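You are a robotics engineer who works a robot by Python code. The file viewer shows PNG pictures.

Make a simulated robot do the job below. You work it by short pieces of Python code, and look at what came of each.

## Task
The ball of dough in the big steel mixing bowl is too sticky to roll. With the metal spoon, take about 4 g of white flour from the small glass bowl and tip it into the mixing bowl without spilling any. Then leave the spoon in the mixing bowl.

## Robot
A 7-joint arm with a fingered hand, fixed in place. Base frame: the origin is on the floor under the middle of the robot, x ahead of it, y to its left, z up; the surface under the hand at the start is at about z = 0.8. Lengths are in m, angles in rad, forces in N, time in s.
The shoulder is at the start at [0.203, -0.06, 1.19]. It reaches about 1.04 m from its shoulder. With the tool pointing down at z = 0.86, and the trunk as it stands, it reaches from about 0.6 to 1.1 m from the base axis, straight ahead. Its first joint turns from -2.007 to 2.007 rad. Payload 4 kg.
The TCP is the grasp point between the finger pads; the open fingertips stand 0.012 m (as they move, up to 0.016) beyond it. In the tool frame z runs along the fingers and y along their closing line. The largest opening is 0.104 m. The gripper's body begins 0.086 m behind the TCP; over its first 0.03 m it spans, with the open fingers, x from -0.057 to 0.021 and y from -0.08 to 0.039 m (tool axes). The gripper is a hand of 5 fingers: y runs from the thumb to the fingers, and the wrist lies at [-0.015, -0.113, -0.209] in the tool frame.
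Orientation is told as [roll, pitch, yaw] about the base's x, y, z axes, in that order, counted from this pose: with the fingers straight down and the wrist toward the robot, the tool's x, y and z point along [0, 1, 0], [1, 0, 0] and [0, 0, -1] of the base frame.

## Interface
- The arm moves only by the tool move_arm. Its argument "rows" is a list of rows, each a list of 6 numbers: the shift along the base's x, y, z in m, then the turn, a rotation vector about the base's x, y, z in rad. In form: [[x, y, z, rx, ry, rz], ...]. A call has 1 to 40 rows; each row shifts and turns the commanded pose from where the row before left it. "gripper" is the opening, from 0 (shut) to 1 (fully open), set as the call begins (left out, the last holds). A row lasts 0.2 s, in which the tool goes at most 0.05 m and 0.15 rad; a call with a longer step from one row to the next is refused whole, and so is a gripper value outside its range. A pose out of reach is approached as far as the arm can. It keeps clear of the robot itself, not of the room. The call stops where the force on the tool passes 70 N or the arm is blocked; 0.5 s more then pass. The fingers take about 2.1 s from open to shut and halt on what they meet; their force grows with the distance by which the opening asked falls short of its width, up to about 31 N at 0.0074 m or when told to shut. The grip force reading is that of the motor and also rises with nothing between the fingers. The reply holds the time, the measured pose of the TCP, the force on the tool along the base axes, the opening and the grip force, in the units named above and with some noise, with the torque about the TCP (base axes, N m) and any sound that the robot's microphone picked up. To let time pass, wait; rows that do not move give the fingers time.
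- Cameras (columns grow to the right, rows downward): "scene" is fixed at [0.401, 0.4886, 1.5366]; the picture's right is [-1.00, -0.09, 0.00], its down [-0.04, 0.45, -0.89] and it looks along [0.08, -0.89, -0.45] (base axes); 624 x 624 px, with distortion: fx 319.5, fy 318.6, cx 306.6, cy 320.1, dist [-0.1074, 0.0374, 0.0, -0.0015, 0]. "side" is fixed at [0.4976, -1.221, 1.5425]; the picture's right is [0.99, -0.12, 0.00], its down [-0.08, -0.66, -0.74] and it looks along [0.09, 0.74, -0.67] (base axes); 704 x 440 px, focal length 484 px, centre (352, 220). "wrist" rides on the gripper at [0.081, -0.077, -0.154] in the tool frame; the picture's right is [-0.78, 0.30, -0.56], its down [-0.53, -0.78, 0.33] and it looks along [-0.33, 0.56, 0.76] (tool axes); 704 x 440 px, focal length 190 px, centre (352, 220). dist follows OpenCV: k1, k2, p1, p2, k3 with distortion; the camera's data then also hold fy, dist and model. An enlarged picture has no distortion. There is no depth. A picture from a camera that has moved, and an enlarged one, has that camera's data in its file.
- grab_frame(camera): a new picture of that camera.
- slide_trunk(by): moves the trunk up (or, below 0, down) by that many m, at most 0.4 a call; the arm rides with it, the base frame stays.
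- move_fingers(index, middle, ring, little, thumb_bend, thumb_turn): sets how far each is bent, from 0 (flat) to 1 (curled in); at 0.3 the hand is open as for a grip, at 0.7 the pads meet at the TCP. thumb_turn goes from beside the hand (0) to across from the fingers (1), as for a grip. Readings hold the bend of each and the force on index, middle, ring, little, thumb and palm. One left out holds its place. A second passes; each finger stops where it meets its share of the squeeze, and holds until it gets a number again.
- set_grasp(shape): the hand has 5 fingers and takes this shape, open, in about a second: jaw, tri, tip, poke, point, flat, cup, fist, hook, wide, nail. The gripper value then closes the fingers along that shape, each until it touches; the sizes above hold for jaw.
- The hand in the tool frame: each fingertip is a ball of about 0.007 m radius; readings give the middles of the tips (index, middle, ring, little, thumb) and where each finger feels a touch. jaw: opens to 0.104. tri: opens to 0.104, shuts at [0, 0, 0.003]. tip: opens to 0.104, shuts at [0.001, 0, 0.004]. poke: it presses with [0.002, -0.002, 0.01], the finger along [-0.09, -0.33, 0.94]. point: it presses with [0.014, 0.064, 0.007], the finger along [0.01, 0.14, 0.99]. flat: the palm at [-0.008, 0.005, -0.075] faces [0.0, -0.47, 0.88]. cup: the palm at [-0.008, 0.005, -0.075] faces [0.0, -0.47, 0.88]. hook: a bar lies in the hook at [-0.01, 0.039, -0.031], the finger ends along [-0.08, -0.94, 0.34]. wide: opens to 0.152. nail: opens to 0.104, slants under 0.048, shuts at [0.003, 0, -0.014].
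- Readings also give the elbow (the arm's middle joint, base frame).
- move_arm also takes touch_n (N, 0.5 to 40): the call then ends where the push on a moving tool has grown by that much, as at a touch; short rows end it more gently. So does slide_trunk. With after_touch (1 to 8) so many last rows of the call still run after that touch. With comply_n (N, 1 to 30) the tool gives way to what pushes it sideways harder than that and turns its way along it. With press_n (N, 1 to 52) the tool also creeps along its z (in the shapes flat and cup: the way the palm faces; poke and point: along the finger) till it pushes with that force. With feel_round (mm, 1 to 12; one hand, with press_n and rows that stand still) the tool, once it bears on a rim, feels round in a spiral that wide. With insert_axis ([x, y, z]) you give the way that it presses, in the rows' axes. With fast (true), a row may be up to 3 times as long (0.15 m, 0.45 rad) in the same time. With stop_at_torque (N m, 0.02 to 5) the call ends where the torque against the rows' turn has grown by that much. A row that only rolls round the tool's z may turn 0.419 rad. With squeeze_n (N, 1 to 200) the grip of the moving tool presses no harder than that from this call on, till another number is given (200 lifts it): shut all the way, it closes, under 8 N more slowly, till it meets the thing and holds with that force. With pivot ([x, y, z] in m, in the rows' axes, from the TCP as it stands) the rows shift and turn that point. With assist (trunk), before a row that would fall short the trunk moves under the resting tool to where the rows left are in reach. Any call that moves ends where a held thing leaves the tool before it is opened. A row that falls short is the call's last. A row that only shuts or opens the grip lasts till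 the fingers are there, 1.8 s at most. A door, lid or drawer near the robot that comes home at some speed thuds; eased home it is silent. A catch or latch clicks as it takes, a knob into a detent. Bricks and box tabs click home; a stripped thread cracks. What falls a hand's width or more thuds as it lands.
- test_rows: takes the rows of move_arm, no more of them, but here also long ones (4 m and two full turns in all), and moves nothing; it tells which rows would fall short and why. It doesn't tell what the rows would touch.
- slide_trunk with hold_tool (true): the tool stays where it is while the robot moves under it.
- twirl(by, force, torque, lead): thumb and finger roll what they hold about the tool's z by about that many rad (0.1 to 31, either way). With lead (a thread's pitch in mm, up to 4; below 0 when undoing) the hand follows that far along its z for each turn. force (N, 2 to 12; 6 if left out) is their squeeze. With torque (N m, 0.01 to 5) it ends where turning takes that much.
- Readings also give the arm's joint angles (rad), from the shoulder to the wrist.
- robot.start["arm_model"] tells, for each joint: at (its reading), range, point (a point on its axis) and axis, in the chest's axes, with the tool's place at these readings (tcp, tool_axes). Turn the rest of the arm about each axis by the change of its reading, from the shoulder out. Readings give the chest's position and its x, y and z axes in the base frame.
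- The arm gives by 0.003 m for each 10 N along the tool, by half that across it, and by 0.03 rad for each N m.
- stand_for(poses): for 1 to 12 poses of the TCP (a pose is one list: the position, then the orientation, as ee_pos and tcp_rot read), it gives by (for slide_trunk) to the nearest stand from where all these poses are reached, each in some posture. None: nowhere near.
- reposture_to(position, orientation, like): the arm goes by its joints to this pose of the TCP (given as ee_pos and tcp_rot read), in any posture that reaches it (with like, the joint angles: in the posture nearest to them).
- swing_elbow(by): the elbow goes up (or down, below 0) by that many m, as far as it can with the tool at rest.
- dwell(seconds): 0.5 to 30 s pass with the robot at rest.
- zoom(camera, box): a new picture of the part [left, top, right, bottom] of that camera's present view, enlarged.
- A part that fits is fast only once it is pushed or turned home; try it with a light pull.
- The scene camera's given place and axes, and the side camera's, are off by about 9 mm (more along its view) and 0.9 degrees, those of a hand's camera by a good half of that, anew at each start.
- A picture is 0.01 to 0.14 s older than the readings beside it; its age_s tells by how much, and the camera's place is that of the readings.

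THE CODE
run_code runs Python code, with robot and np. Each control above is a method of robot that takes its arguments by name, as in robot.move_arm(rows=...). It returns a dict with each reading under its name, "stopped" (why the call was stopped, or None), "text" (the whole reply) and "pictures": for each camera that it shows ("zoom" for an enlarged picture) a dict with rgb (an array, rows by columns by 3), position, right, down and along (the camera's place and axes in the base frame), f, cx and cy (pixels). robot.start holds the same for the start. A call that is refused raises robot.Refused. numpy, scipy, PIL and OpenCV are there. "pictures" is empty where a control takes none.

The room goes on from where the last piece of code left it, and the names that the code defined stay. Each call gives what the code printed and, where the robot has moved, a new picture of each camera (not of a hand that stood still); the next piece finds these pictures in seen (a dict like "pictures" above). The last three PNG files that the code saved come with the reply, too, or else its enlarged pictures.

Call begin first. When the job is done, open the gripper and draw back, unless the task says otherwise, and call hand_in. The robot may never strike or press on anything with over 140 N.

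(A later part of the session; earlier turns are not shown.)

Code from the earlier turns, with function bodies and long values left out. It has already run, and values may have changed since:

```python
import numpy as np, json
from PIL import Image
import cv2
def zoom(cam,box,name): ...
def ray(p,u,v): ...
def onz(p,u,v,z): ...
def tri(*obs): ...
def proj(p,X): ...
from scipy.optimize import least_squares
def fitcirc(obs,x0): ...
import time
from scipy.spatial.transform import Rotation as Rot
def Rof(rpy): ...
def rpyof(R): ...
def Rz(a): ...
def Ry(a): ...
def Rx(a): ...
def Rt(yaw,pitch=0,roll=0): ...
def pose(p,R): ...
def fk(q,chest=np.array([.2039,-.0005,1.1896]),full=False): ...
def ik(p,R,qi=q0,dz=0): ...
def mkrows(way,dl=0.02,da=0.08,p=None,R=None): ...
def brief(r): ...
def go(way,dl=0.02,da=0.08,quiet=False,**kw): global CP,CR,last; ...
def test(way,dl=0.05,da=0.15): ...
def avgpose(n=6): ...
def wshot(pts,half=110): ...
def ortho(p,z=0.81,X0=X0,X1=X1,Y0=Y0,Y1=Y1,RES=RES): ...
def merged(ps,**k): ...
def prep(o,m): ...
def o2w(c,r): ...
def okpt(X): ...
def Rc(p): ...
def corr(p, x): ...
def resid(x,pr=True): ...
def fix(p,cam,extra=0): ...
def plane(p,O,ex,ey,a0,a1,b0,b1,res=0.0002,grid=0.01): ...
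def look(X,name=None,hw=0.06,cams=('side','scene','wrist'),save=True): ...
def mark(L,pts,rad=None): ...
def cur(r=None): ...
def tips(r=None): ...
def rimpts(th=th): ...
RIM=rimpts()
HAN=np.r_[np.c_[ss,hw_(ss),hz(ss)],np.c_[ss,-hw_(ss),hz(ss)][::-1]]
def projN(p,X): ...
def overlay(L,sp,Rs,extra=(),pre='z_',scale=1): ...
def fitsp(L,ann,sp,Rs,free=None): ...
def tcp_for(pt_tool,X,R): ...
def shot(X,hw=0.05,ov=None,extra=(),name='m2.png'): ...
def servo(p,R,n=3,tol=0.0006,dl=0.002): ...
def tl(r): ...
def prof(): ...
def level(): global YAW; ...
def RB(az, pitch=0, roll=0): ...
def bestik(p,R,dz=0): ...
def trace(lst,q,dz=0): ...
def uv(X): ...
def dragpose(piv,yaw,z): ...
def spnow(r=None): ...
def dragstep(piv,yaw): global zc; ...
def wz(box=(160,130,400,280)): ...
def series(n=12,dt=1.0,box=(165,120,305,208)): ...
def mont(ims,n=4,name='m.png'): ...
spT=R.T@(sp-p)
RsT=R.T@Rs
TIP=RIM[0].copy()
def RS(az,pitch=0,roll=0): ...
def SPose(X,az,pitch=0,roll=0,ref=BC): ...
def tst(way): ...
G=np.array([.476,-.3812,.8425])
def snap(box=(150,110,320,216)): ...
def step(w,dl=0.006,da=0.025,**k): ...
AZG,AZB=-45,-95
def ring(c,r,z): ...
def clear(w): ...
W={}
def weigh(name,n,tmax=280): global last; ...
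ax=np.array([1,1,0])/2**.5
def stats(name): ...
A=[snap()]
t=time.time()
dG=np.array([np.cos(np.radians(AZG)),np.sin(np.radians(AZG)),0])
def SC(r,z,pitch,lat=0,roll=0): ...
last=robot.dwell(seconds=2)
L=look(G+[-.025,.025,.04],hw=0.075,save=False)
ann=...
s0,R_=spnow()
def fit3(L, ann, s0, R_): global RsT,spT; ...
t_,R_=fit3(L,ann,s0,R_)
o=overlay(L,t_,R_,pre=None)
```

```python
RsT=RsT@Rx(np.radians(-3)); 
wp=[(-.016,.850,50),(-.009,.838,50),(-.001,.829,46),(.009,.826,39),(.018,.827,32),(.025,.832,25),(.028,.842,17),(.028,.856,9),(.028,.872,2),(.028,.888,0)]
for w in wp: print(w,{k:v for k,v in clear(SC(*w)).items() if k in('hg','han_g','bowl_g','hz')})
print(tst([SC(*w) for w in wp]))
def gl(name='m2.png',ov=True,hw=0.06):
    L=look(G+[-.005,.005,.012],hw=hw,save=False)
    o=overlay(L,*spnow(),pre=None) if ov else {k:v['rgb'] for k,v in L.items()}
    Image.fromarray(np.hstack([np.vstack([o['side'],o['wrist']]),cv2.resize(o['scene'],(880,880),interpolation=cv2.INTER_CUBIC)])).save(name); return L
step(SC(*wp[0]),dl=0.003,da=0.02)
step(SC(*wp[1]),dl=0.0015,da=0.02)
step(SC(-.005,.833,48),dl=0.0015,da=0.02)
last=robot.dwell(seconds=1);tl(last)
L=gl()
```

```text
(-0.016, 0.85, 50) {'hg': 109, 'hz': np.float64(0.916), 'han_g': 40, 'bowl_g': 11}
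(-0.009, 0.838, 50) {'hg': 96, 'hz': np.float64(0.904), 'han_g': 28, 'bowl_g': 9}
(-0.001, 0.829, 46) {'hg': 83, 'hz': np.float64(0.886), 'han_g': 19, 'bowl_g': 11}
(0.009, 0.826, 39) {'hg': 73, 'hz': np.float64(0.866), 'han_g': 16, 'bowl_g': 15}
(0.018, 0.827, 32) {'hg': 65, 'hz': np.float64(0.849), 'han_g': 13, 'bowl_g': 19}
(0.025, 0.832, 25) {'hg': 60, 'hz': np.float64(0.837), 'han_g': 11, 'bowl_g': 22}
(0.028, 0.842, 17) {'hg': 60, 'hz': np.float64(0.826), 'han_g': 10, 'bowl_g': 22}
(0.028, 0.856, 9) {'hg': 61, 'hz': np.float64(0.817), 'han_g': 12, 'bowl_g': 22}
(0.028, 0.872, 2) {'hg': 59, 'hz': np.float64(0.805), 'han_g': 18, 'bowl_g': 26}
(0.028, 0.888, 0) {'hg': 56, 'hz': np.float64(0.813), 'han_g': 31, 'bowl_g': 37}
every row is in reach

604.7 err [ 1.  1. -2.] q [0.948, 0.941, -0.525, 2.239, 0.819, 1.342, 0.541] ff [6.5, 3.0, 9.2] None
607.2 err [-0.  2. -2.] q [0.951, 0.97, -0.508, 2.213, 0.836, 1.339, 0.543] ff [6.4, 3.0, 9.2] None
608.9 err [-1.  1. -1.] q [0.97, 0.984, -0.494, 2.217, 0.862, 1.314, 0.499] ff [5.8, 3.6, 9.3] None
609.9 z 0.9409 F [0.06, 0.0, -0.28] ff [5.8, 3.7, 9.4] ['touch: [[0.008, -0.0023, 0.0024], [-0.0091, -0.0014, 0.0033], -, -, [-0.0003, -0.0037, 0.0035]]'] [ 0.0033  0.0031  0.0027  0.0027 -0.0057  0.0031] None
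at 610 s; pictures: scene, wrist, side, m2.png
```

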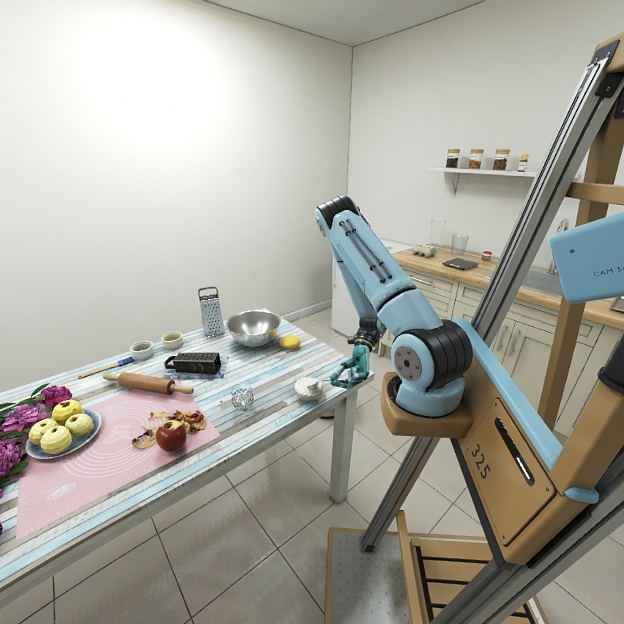

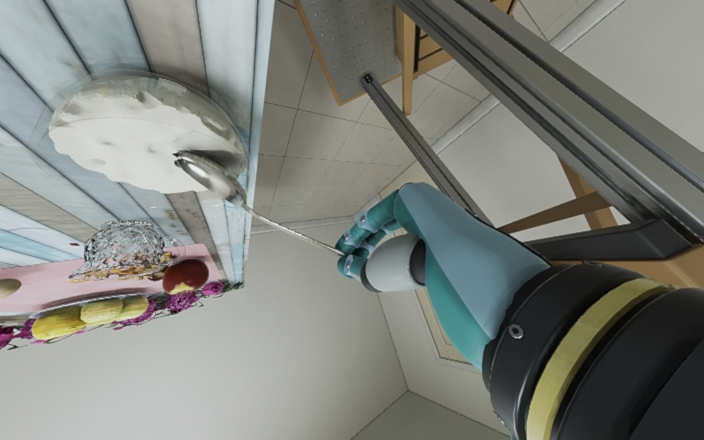

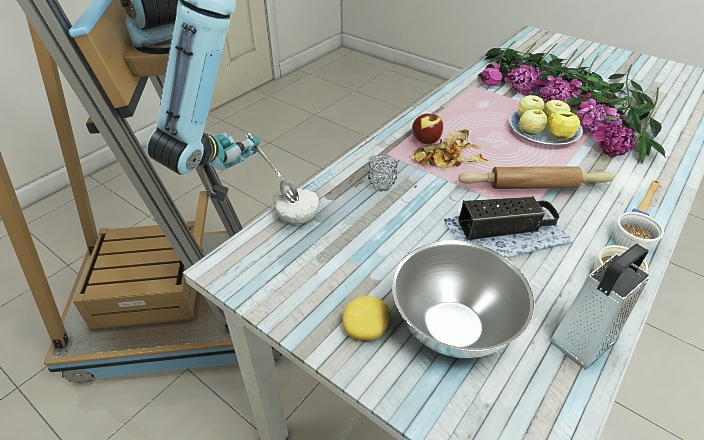

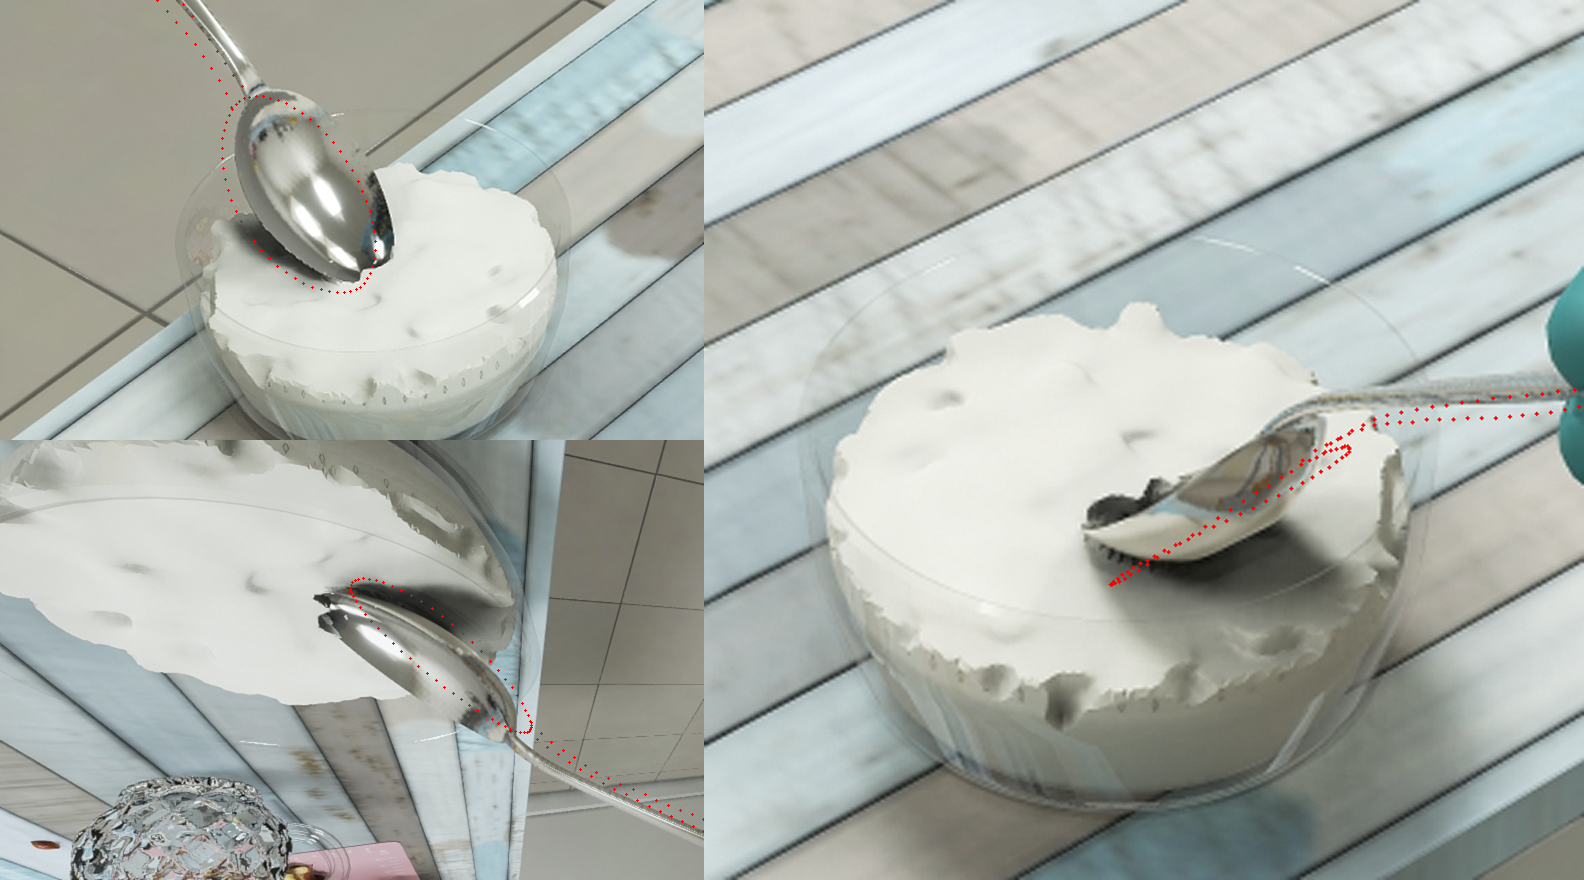

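```python
w2=[(-.012,.850,52),(-.022,.852,70),(-.020,.842,70),(-.016,.832,69),(-.013,.827,67)]
for w in w2: print(w,{k:v for k,v in clear(SC(*w)).items() if k in('hg','han_g','bowl_g','hz')})
print(tst([SC(*w) for w in w2]))
step(SC(*w2[0]),dl=0.002,da=0.02)
step(SC(*w2[1]),dl=0.004,da=0.025)
gl('m.png')
for w in w2[2:]: step(SC(*w),dl=0.0012,da=0.02)
last=robot.dwell(seconds=1);tl(last)
L=gl()
```

```text
(-0.012, 0.85, 52) {'hg': 107, 'hz': np.float64(0.92), 'han_g': 42, 'bowl_g': 15}
(-0.022, 0.852, 70) {'hg': 122, 'hz': np.float64(0.954), 'han_g': 54, 'bowl_g': 16}
(-0.02, 0.842, 70) {'hg': 112, 'hz': np.float64(0.944), 'han_g': 44, 'bowl_g': 12}
(-0.016, 0.832, 69) {'hg': 101, 'hz': np.float64(0.935), 'han_g': 36, 'bowl_g': 12}
(-0.013, 0.827, 67) {'hg': 95, 'hz': np.float64(0.928), 'han_g': 31, 'bowl_g': 13}
every row is in reach

615.8 err [ 0.  3. -2.] q [0.939, 0.939, -0.525, 2.218, 0.808, 1.372, 0.595] ff [6.6, 3.1, 9.5] None
618.7 err [-2.  2. -1.] q [0.855, 0.955, -0.569, 2.072, 0.7, 1.62, 0.949] ff [6.1, 3.5, 9.5] None
620.7 err [-1.  2. -2.] q [0.859, 0.979, -0.559, 2.058, 0.71, 1.613, 0.948] ff [6.0, 3.7, 9.5] None
623.1 err [-0.  1. -3.] q [0.866, 1.0, -0.548, 2.047, 0.726, 1.593, 0.932] ff [6.0, 4.0, 9.8] None
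624.8 err [-0.  1. -1.] q [0.876, 1.007, -0.538, 2.056, 0.74, 1.566, 0.895] ff [5.9, 4.3, 10.1] None
625.8 z 0.9685 F [0.0, -0.05, 0.04] ff [5.9, 4.4, 10.2] ['touch: [[0.0083, -0.0011, 0.0028], [-0.0091, -0.001, 0.0032], -, -, [-0.0003, -0.0028, 0.0027]]'] [ 0.0034  0.0025  0.0038  0.0032 -0.005   0.0029] None
at 626 s; pictures: scene, wrist, side, m.png, m2.png
```

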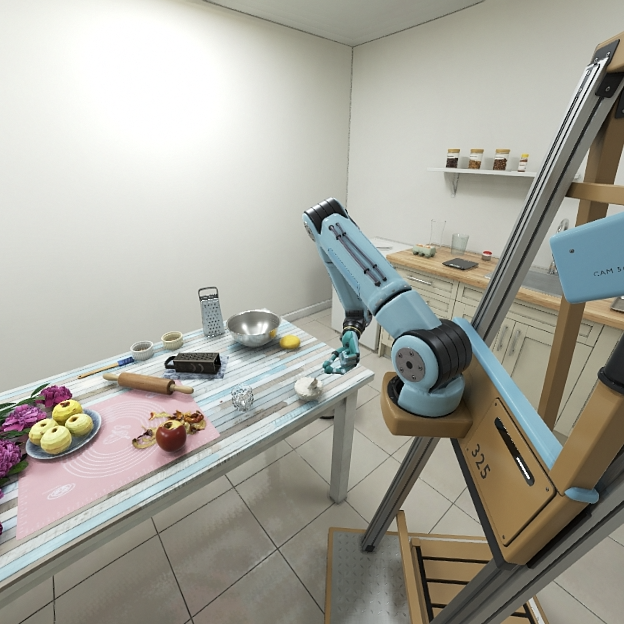

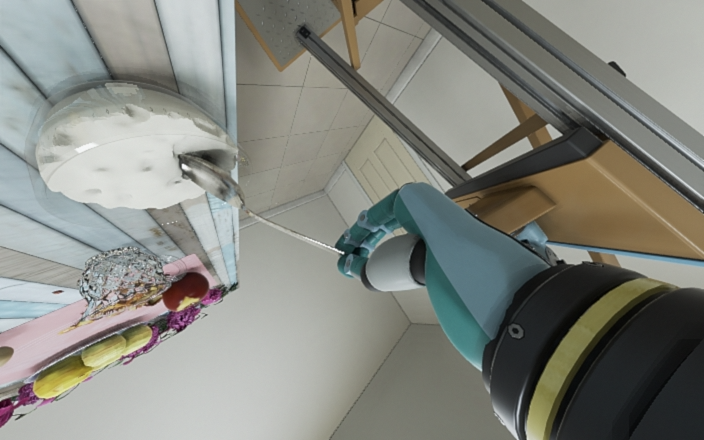

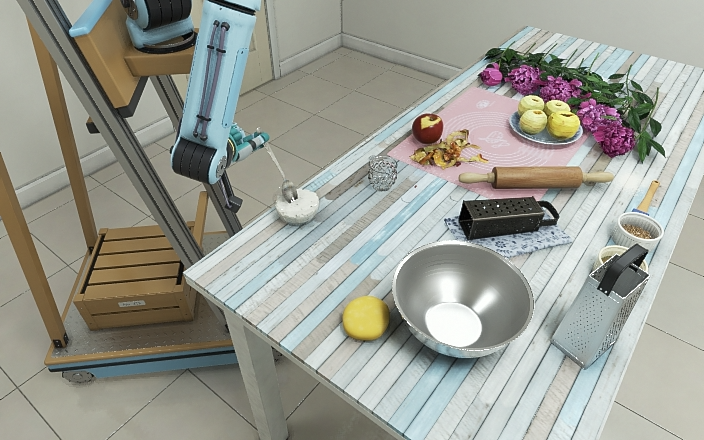

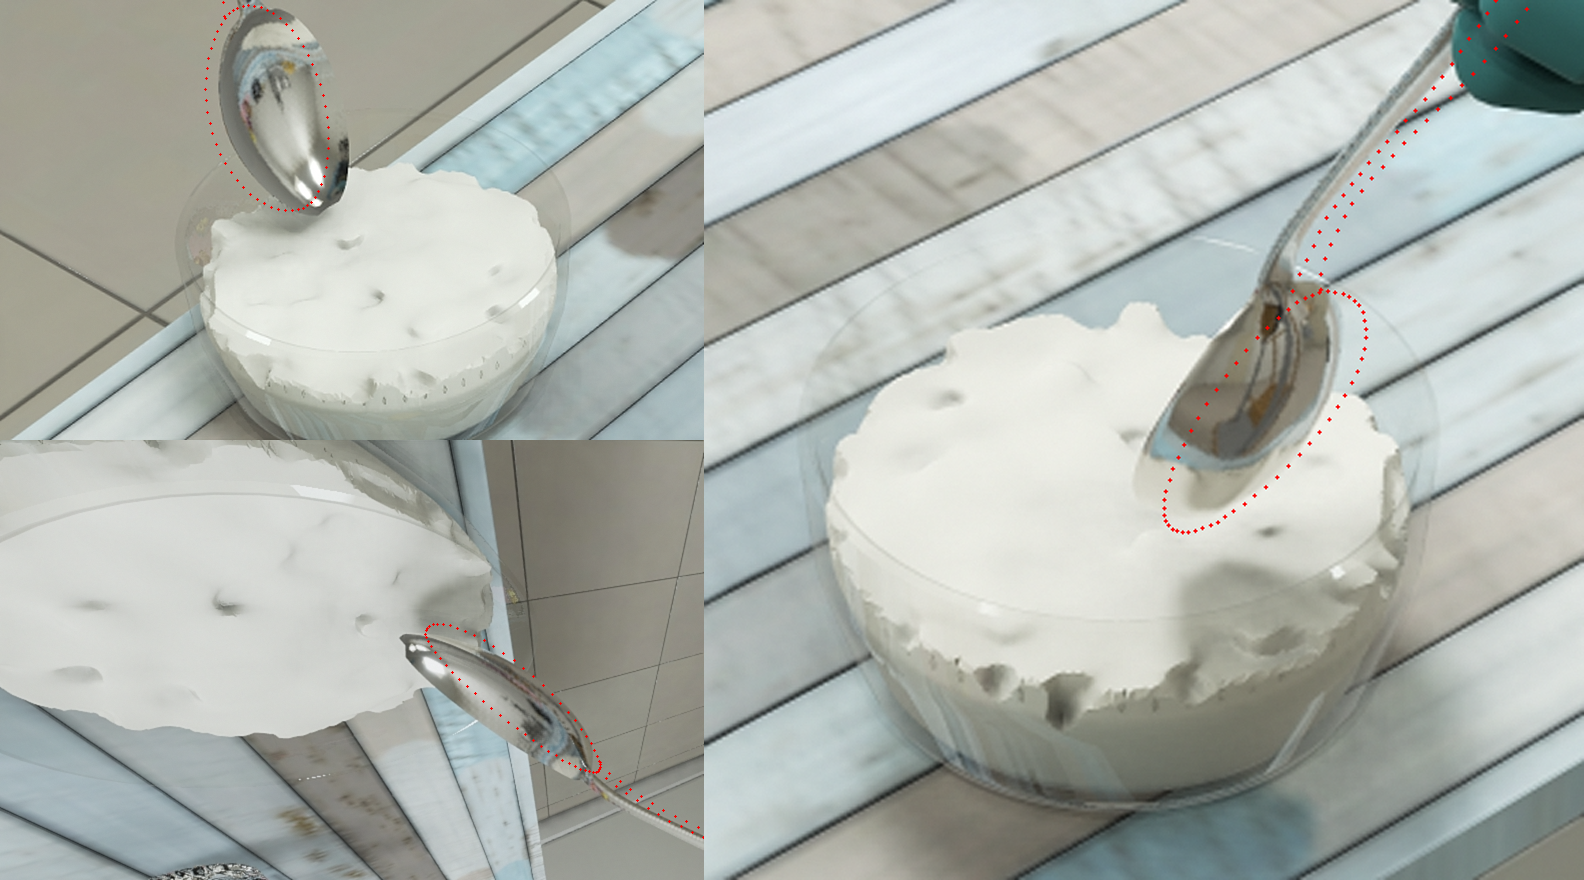

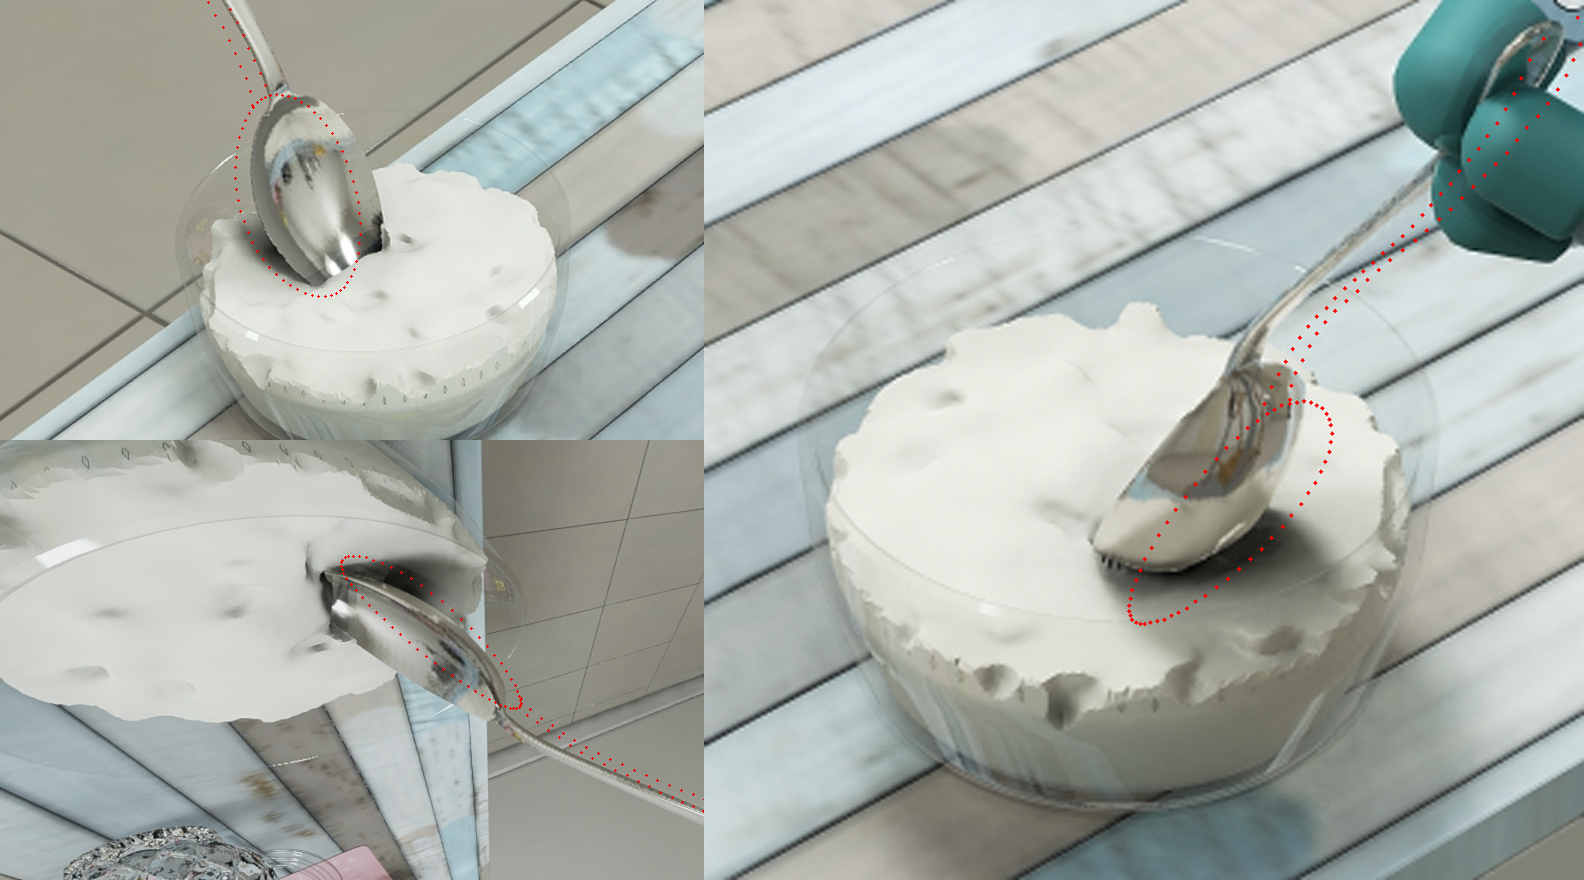

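```python
w3=[(-.011,.823,64),(-.005,.821,56),(.002,.820,48),(.009,.821,40)]
print([clear(SC(*w))['han_g'] for w in w3],[clear(SC(*w))['bowl_g'] for w in w3])
for w in w3: step(SC(*w),dl=0.002,da=0.014)
last=robot.dwell(seconds=1);tl(last)
L=gl()
```

```text
[26, 20, 16, 13] [13, 13, 14, 15]
630.0 err [-1.  2. -2.] q [0.881, 1.011, -0.541, 2.084, 0.761, 1.524, 0.827] ff [5.3, 4.1, 9.3] None
632.3 err [-1.  2. -2.] q [0.923, 1.009, -0.515, 2.142, 0.812, 1.417, 0.67] ff [5.4, 4.1, 9.3] None
634.6 err [-2.  3. -0.] q [0.974, 1.016, -0.482, 2.19, 0.876, 1.316, 0.499] ff [5.3, 4.2, 9.2] None
637.0 err [-1.  3. -2.] q [1.03, 1.033, -0.442, 2.229, 0.953, 1.222, 0.321] ff [5.3, 4.2, 9.3] None
638.0 z 0.9101 F [-0.1, 0.06, 0.14] ff [5.2, 4.3, 9.4] ['touch: [[0.0082, -0.0015, 0.0033], [-0.0079, -0.0014, 0.0025], -, -, [0.0011, -0.0032, 0.0027]]'] [ 0.0036  0.0027  0.0039  0.003  -0.005   0.0029] None
at 638 s; pictures: scene, wrist, side, m2.png
```

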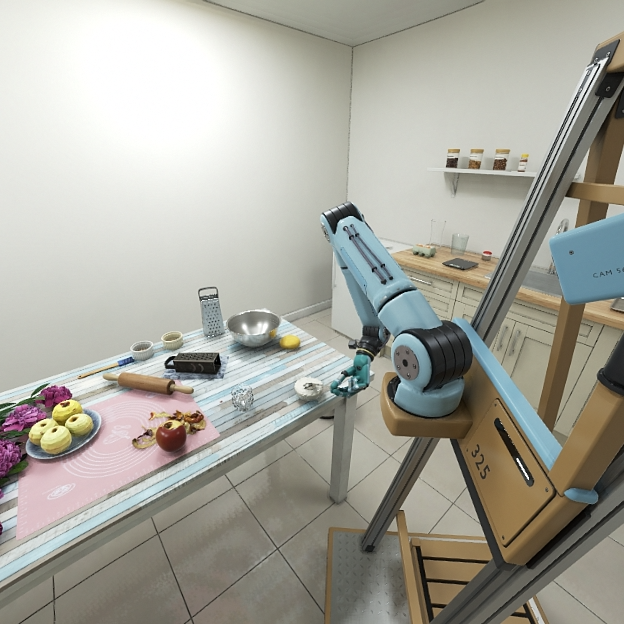

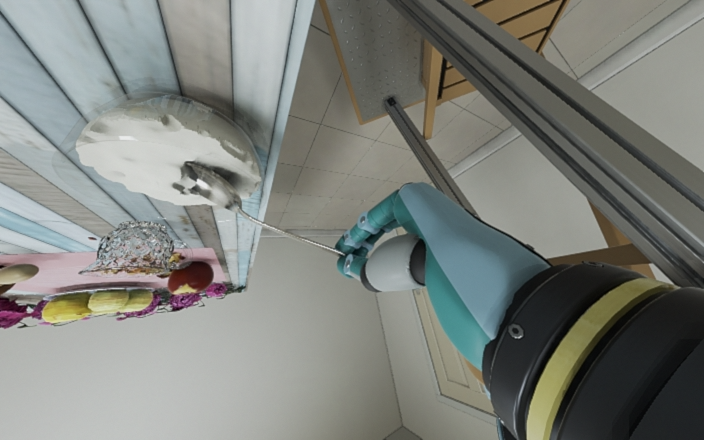

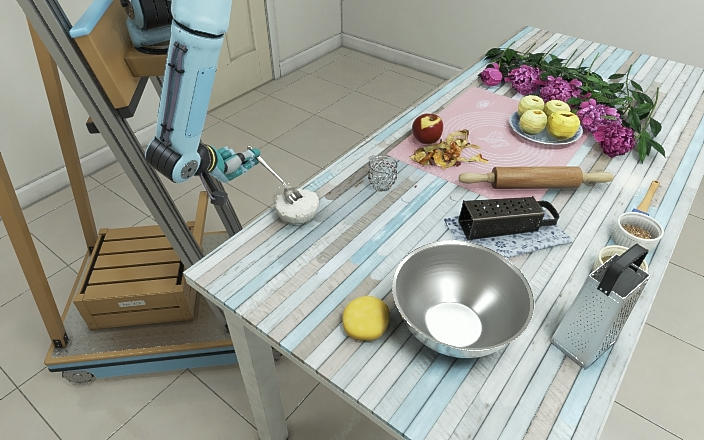

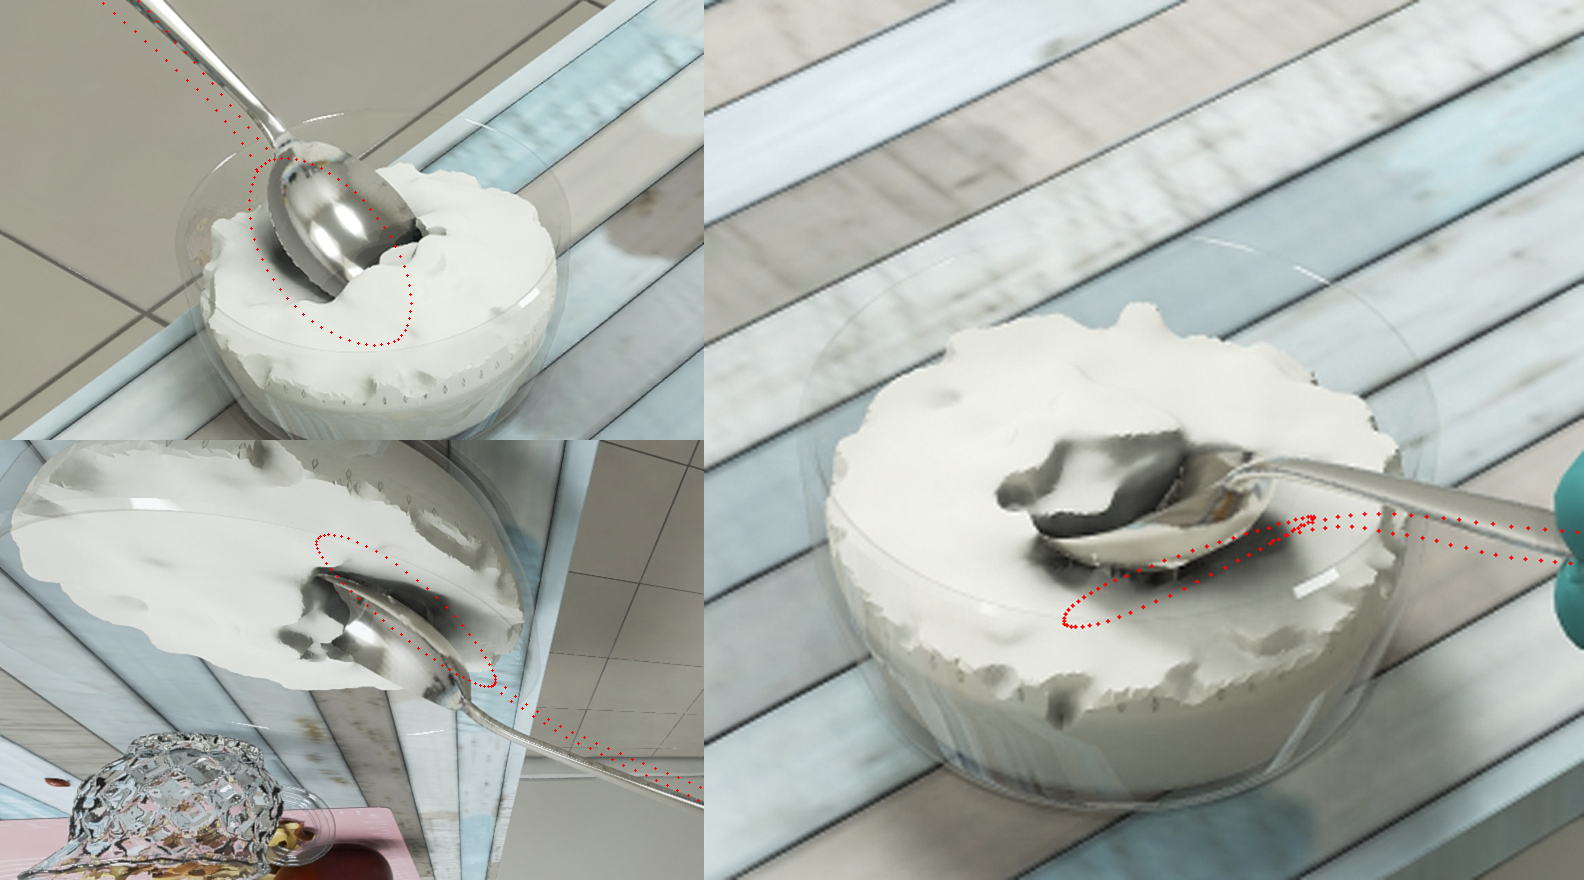

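```python
w4=[(.015,.818,38),(.022,.817,35)]
for w in w4: step(SC(*w),dl=0.0015,da=0.014)
last=robot.dwell(seconds=1);tl(last)
L=gl()
```

```text
642.6 err [-1.  4. -2.] q [1.044, 1.042, -0.426, 2.229, 0.979, 1.201, 0.281] ff [5.0, 4.8, 9.5] None
644.2 err [-2.  3. -1.] q [1.066, 1.058, -0.405, 2.227, 1.011, 1.176, 0.218] ff [4.7, 4.7, 9.5] None
645.2 z 0.8949 F [-0.18, 0.26, 0.16] ff [4.8, 4.6, 9.5] ['touch: [[0.0081, -0.0023, 0.0028], [-0.0083, -0.0005, 0.0016], -, -, [0.0004, -0.0052, 0.0022]]'] [ 0.0036  0.0027  0.0039  0.003  -0.0046  0.0027] None
at 645 s; pictures: scene, wrist, side, m2.png
```

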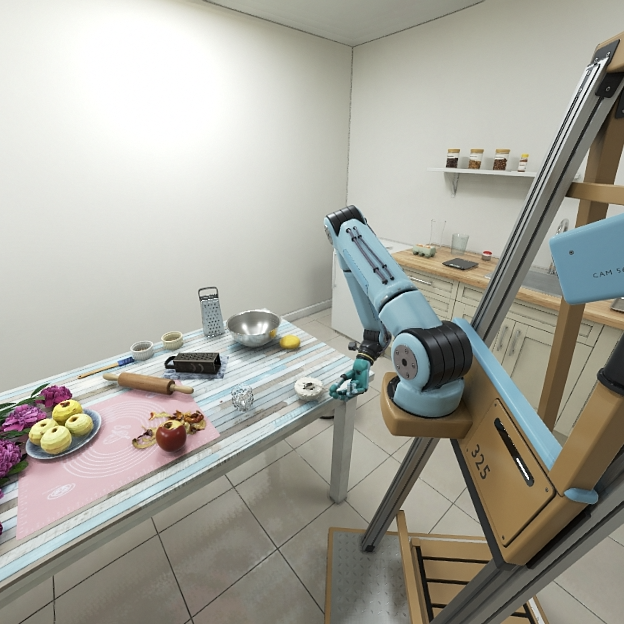

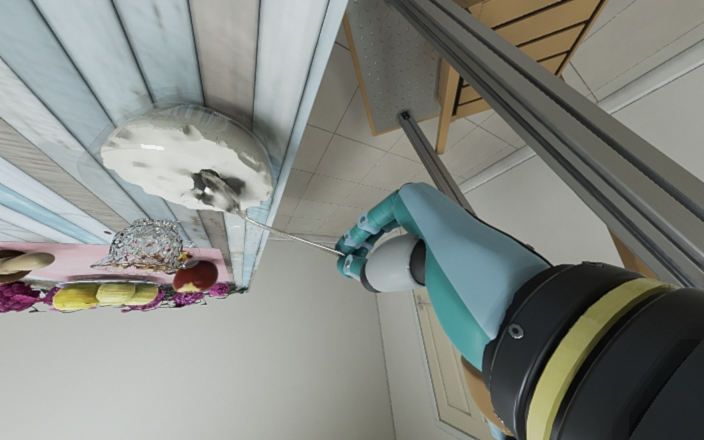

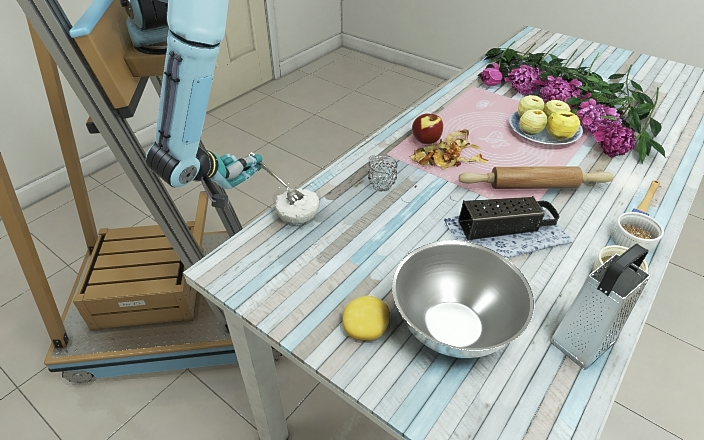

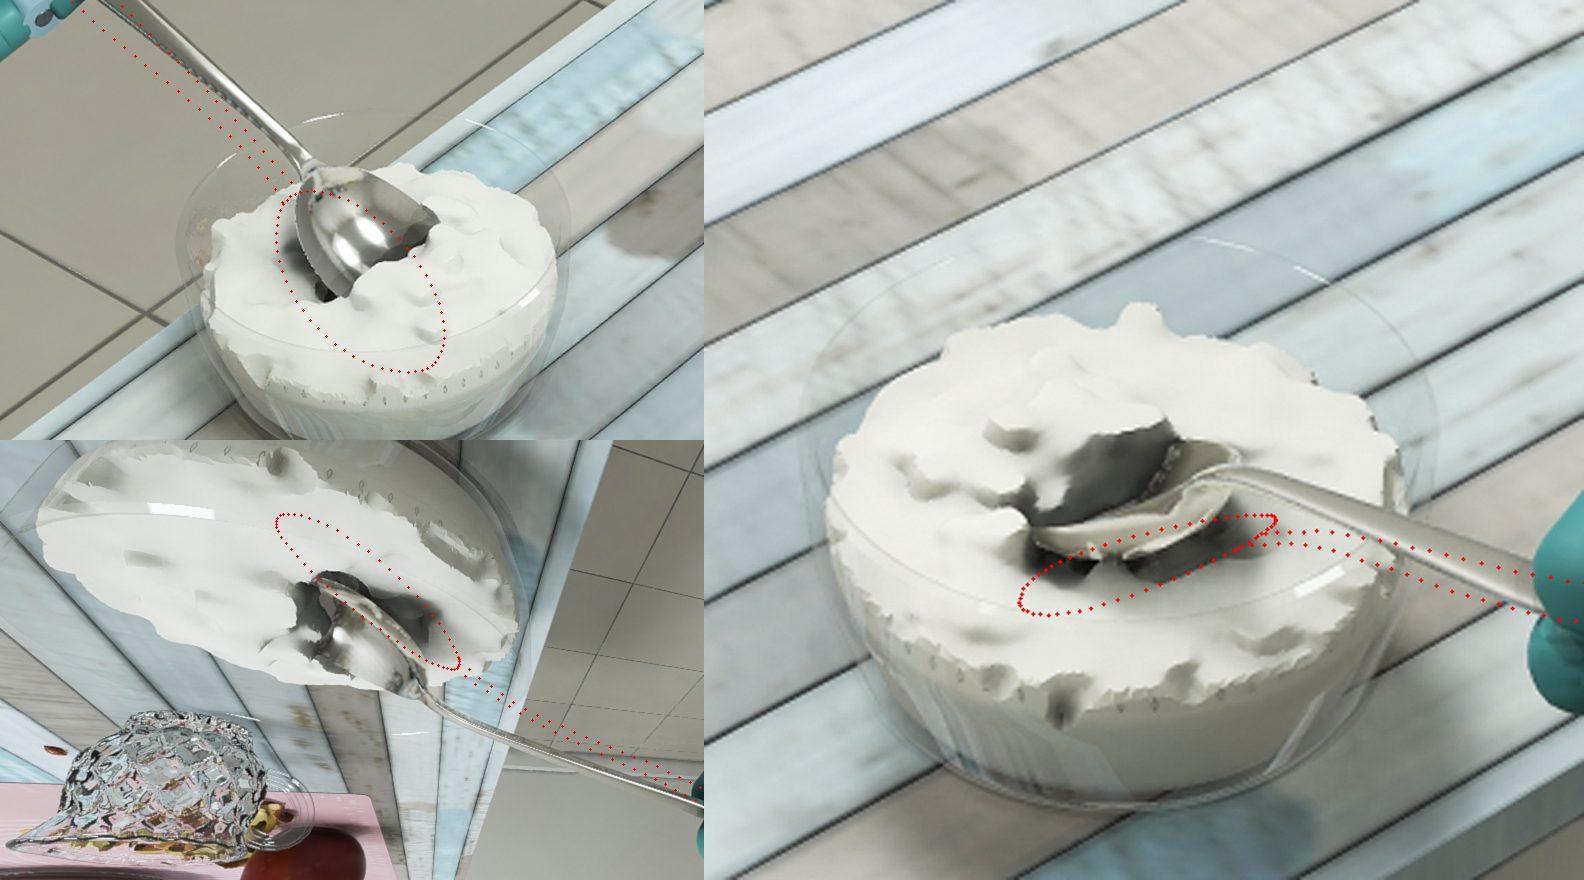

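```python
w5=[(.024,.825,30),(.025,.837,23),(.025,.851,14),(.025,.866,4),(.026,.879,-3)]
print([clear(SC(*w))['han_g'] for w in w5],[clear(SC(*w))['hg'] for w in w5])
for w in w5[:3]: step(SC(*w),dl=0.0018,da=0.012)
gl('m.png',ov=False)
for w in w5[3:]: step(SC(*w),dl=0.0018,da=0.012)
last=robot.dwell(seconds=2);tl(last)
L=look(G+[0,0,.028],hw=0.055,save=False)
o={k:v['rgb'] for k,v in L.items()}
Image.fromarray(np.hstack([np.vstack([o['side'],o['wrist']]),cv2.resize(o['scene'],(880,880),interpolation=cv2.INTER_CUBIC)])).save('m2.png')
```

```text
[11, 13, 14, 15, 18] [59, 61, 64, 63, 59]
649.9 err [-1.  4. -2.] q [1.11, 1.063, -0.377, 2.25, 1.058, 1.14, 0.098] ff [5.5, 4.3, 9.5] None
652.5 err [-3.  3. -1.] q [1.162, 1.075, -0.353, 2.283, 1.129, 1.101, -0.084] ff [5.5, 3.8, 9.1] None
655.7 err [-2.  4. -2.] q [1.244, 1.108, -0.302, 2.306, 1.222, 1.061, -0.314] ff [6.2, 3.3, 9.4] None
660.5 err [-3.  4. -2.] q [1.332, 1.155, -0.248, 2.314, 1.316, 1.044, -0.569] ff [6.8, 2.5, 8.8] None
663.1 err [-4.  4. -1.] q [1.386, 1.187, -0.213, 2.306, 1.365, 1.054, -0.719] ff [7.0, 2.2, 8.7] None
665.1 z 0.8517 F [-0.04, 0.0, -0.46] ff [7.3, 2.4, 9.2] ['touch: [[0.0095, -0.0011, 0.0028], [-0.008, -0.0022, 0.0033], -, -, [0.0002, -0.0049, 0.0025]]'] [ 0.0028  0.0029  0.0034  0.0027 -0.006   0.0027] None
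at 665 s; pictures: scene, wrist, side, m.png, m2.png
```

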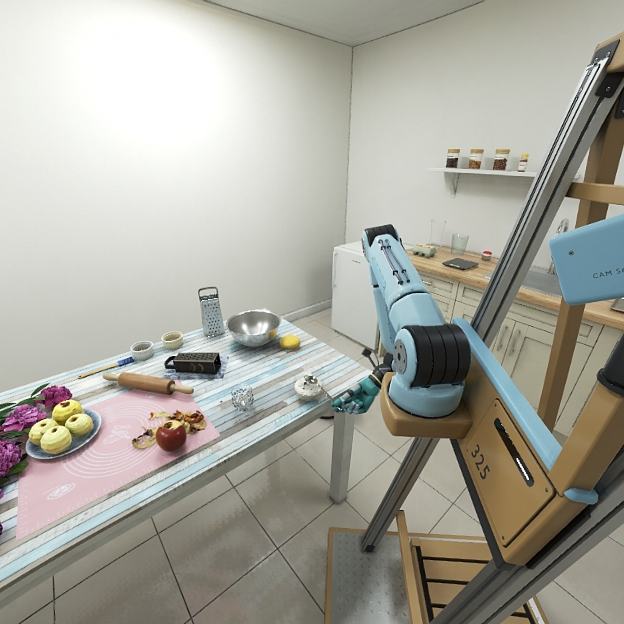

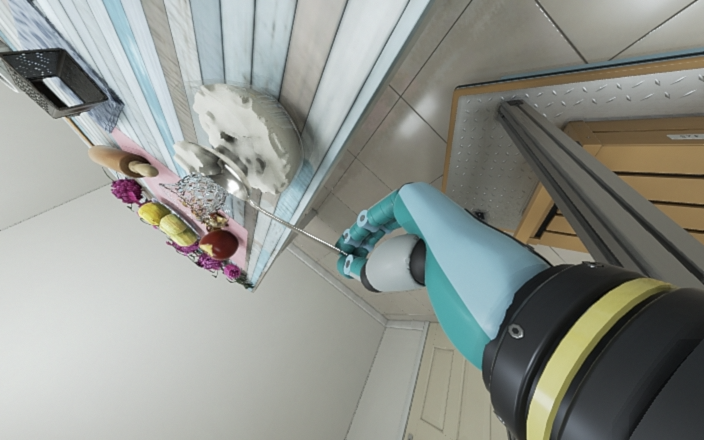

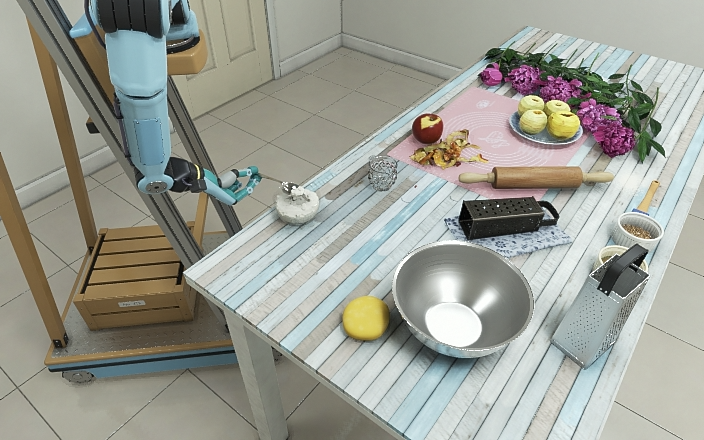

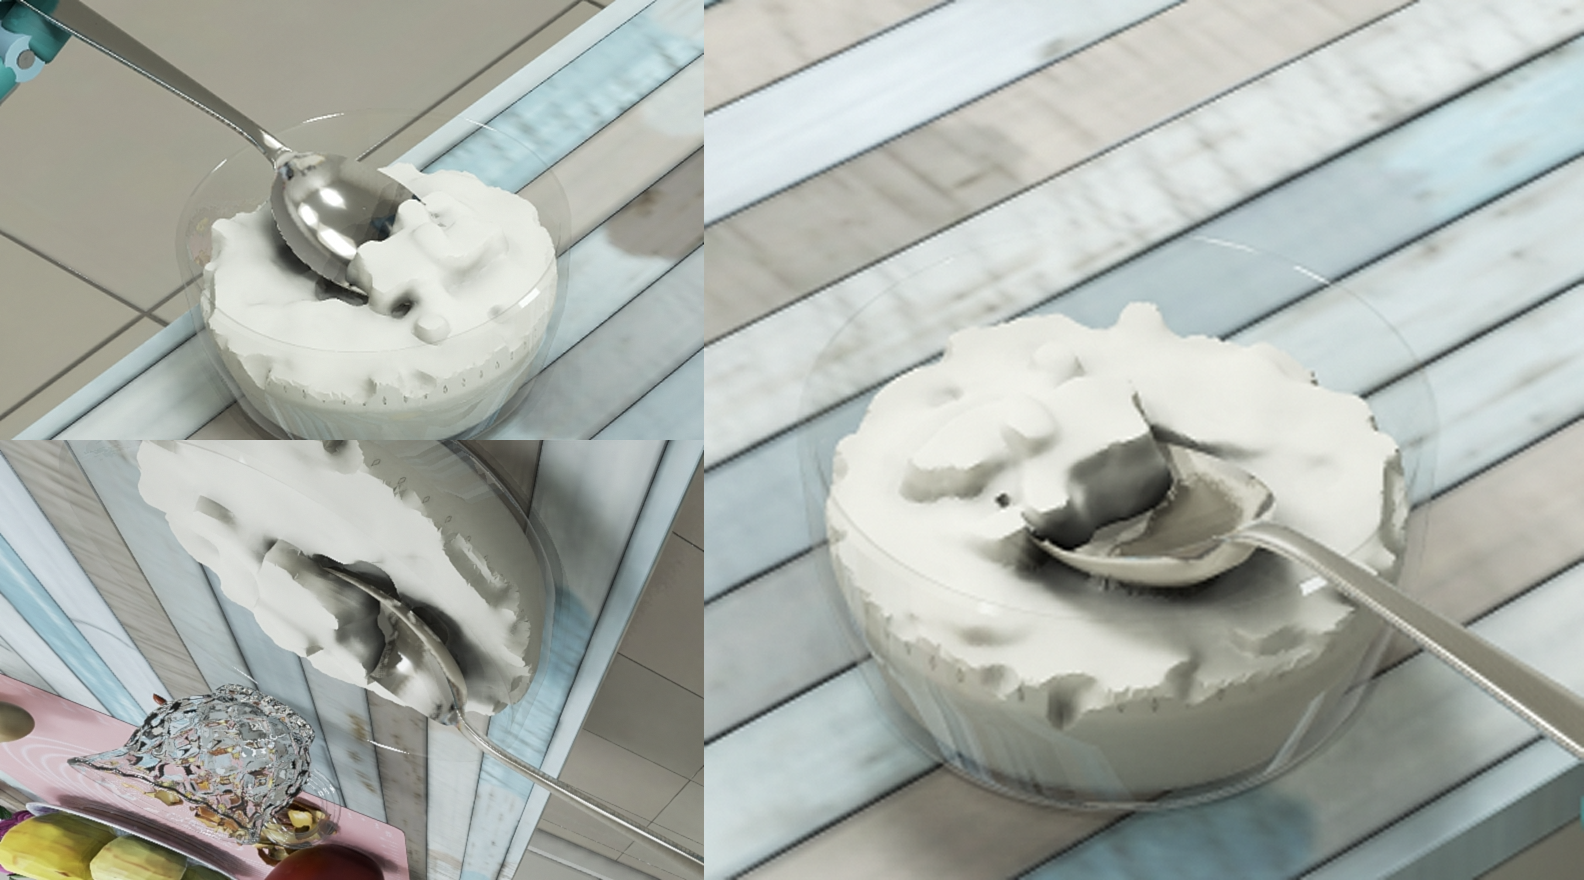

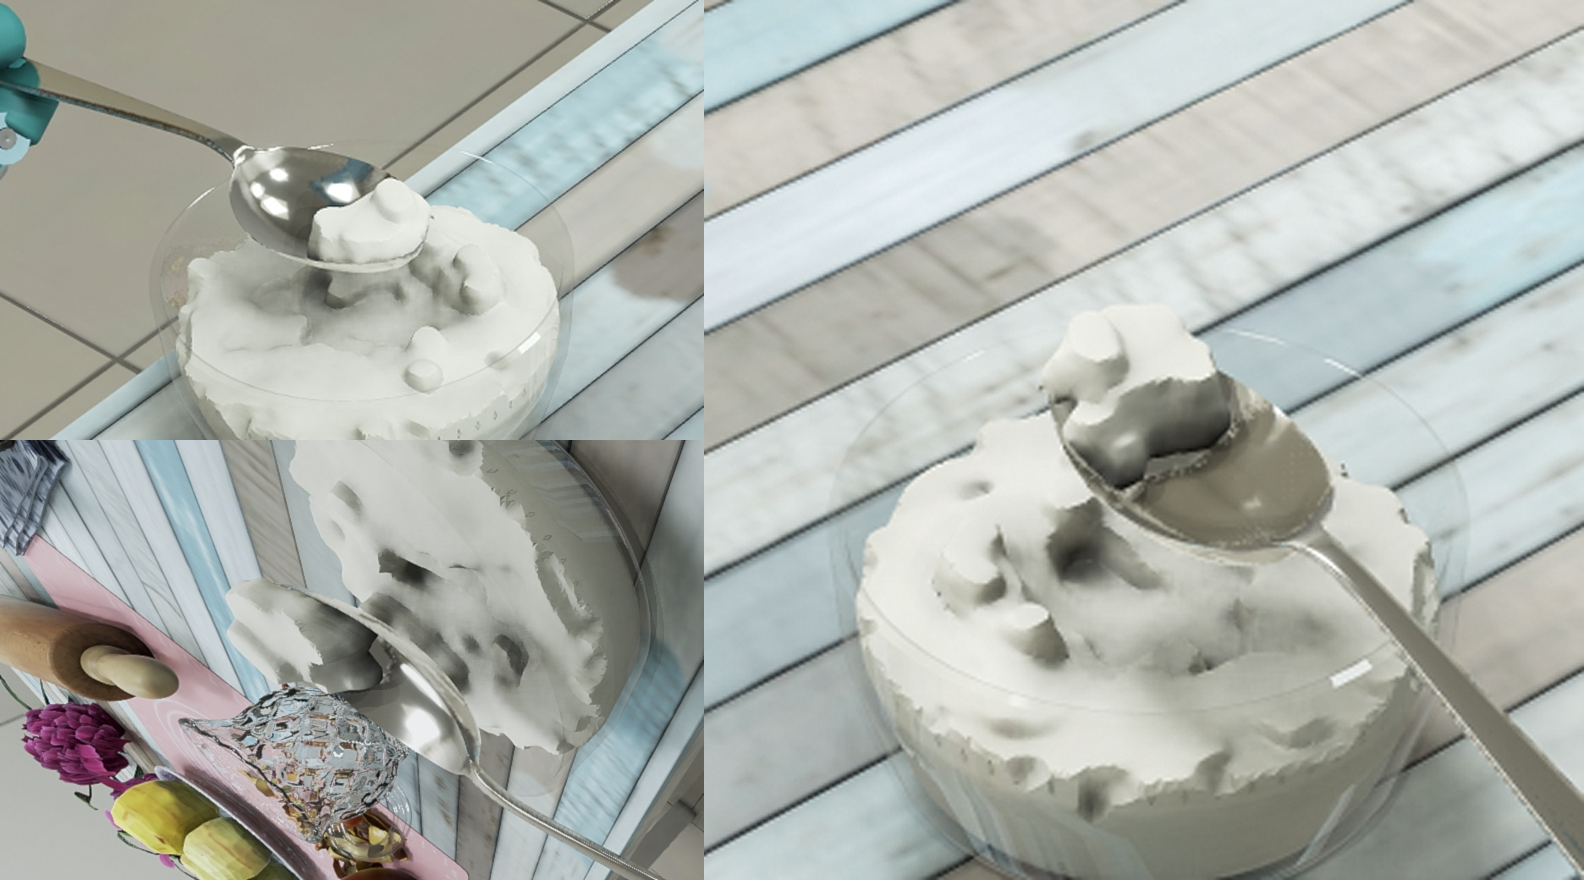

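```python
def hs(box=(150,110,290,198)): return wz(box)['rgb']
a=hs()
weigh('load1',400,tmax=300)
b=hs();Image.fromarray(np.hstack([a,b])).save('m.png')
def est(name,tare='tare',lever=.148):
    D=np.array(W[name]);T=np.array(W[tare])
    mf=-(D[:,3].mean()-T[:,3].mean())/9.81e-3;sf=np.hypot(D[:,3].std()/len(D)**.5,T[:,3].std()/len(T)**.5)/9.81e-3
    a_,b_=D[:,7:10]@ax,T[:,7:10]@ax
    mt=(a_.mean()-b_.mean())/lever/9.81e-3;st=np.hypot(a_.std()/len(D)**.5,b_.std()/len(T)**.5)/lever/9.81e-3
    w=np.array([sf,st])**-2.;print(f'force {mf:.2f}+-{sf:.2f}  torque {mt:.2f}+-{st:.2f}  both {(w@[mf,mt])/w.sum():.2f}+-{w.sum()**-.5:.2f} g')
est('load1')
```

```text
load1 378 Fz -0.4867 +- 0.0122 T 0.04282 +- 0.00109 Fxy [-0.0014  0.0054] Txyz [0.0311 0.0295 0.0007] ff [7.  2.1 8.6]
  blocks F [-0.4881 -0.5263 -0.4879 -0.4719 -0.4797 -0.4663] T [0.038  0.0449 0.0424 0.0428 0.0407 0.048 ] thumb [9.4 9.7 9.8 9.6 9.2 9.1]
force 2.84+-1.86  torque 0.09+-1.09  both 0.79+-0.94 g
at 858 s; pictures: scene, wrist, side, m.png
```

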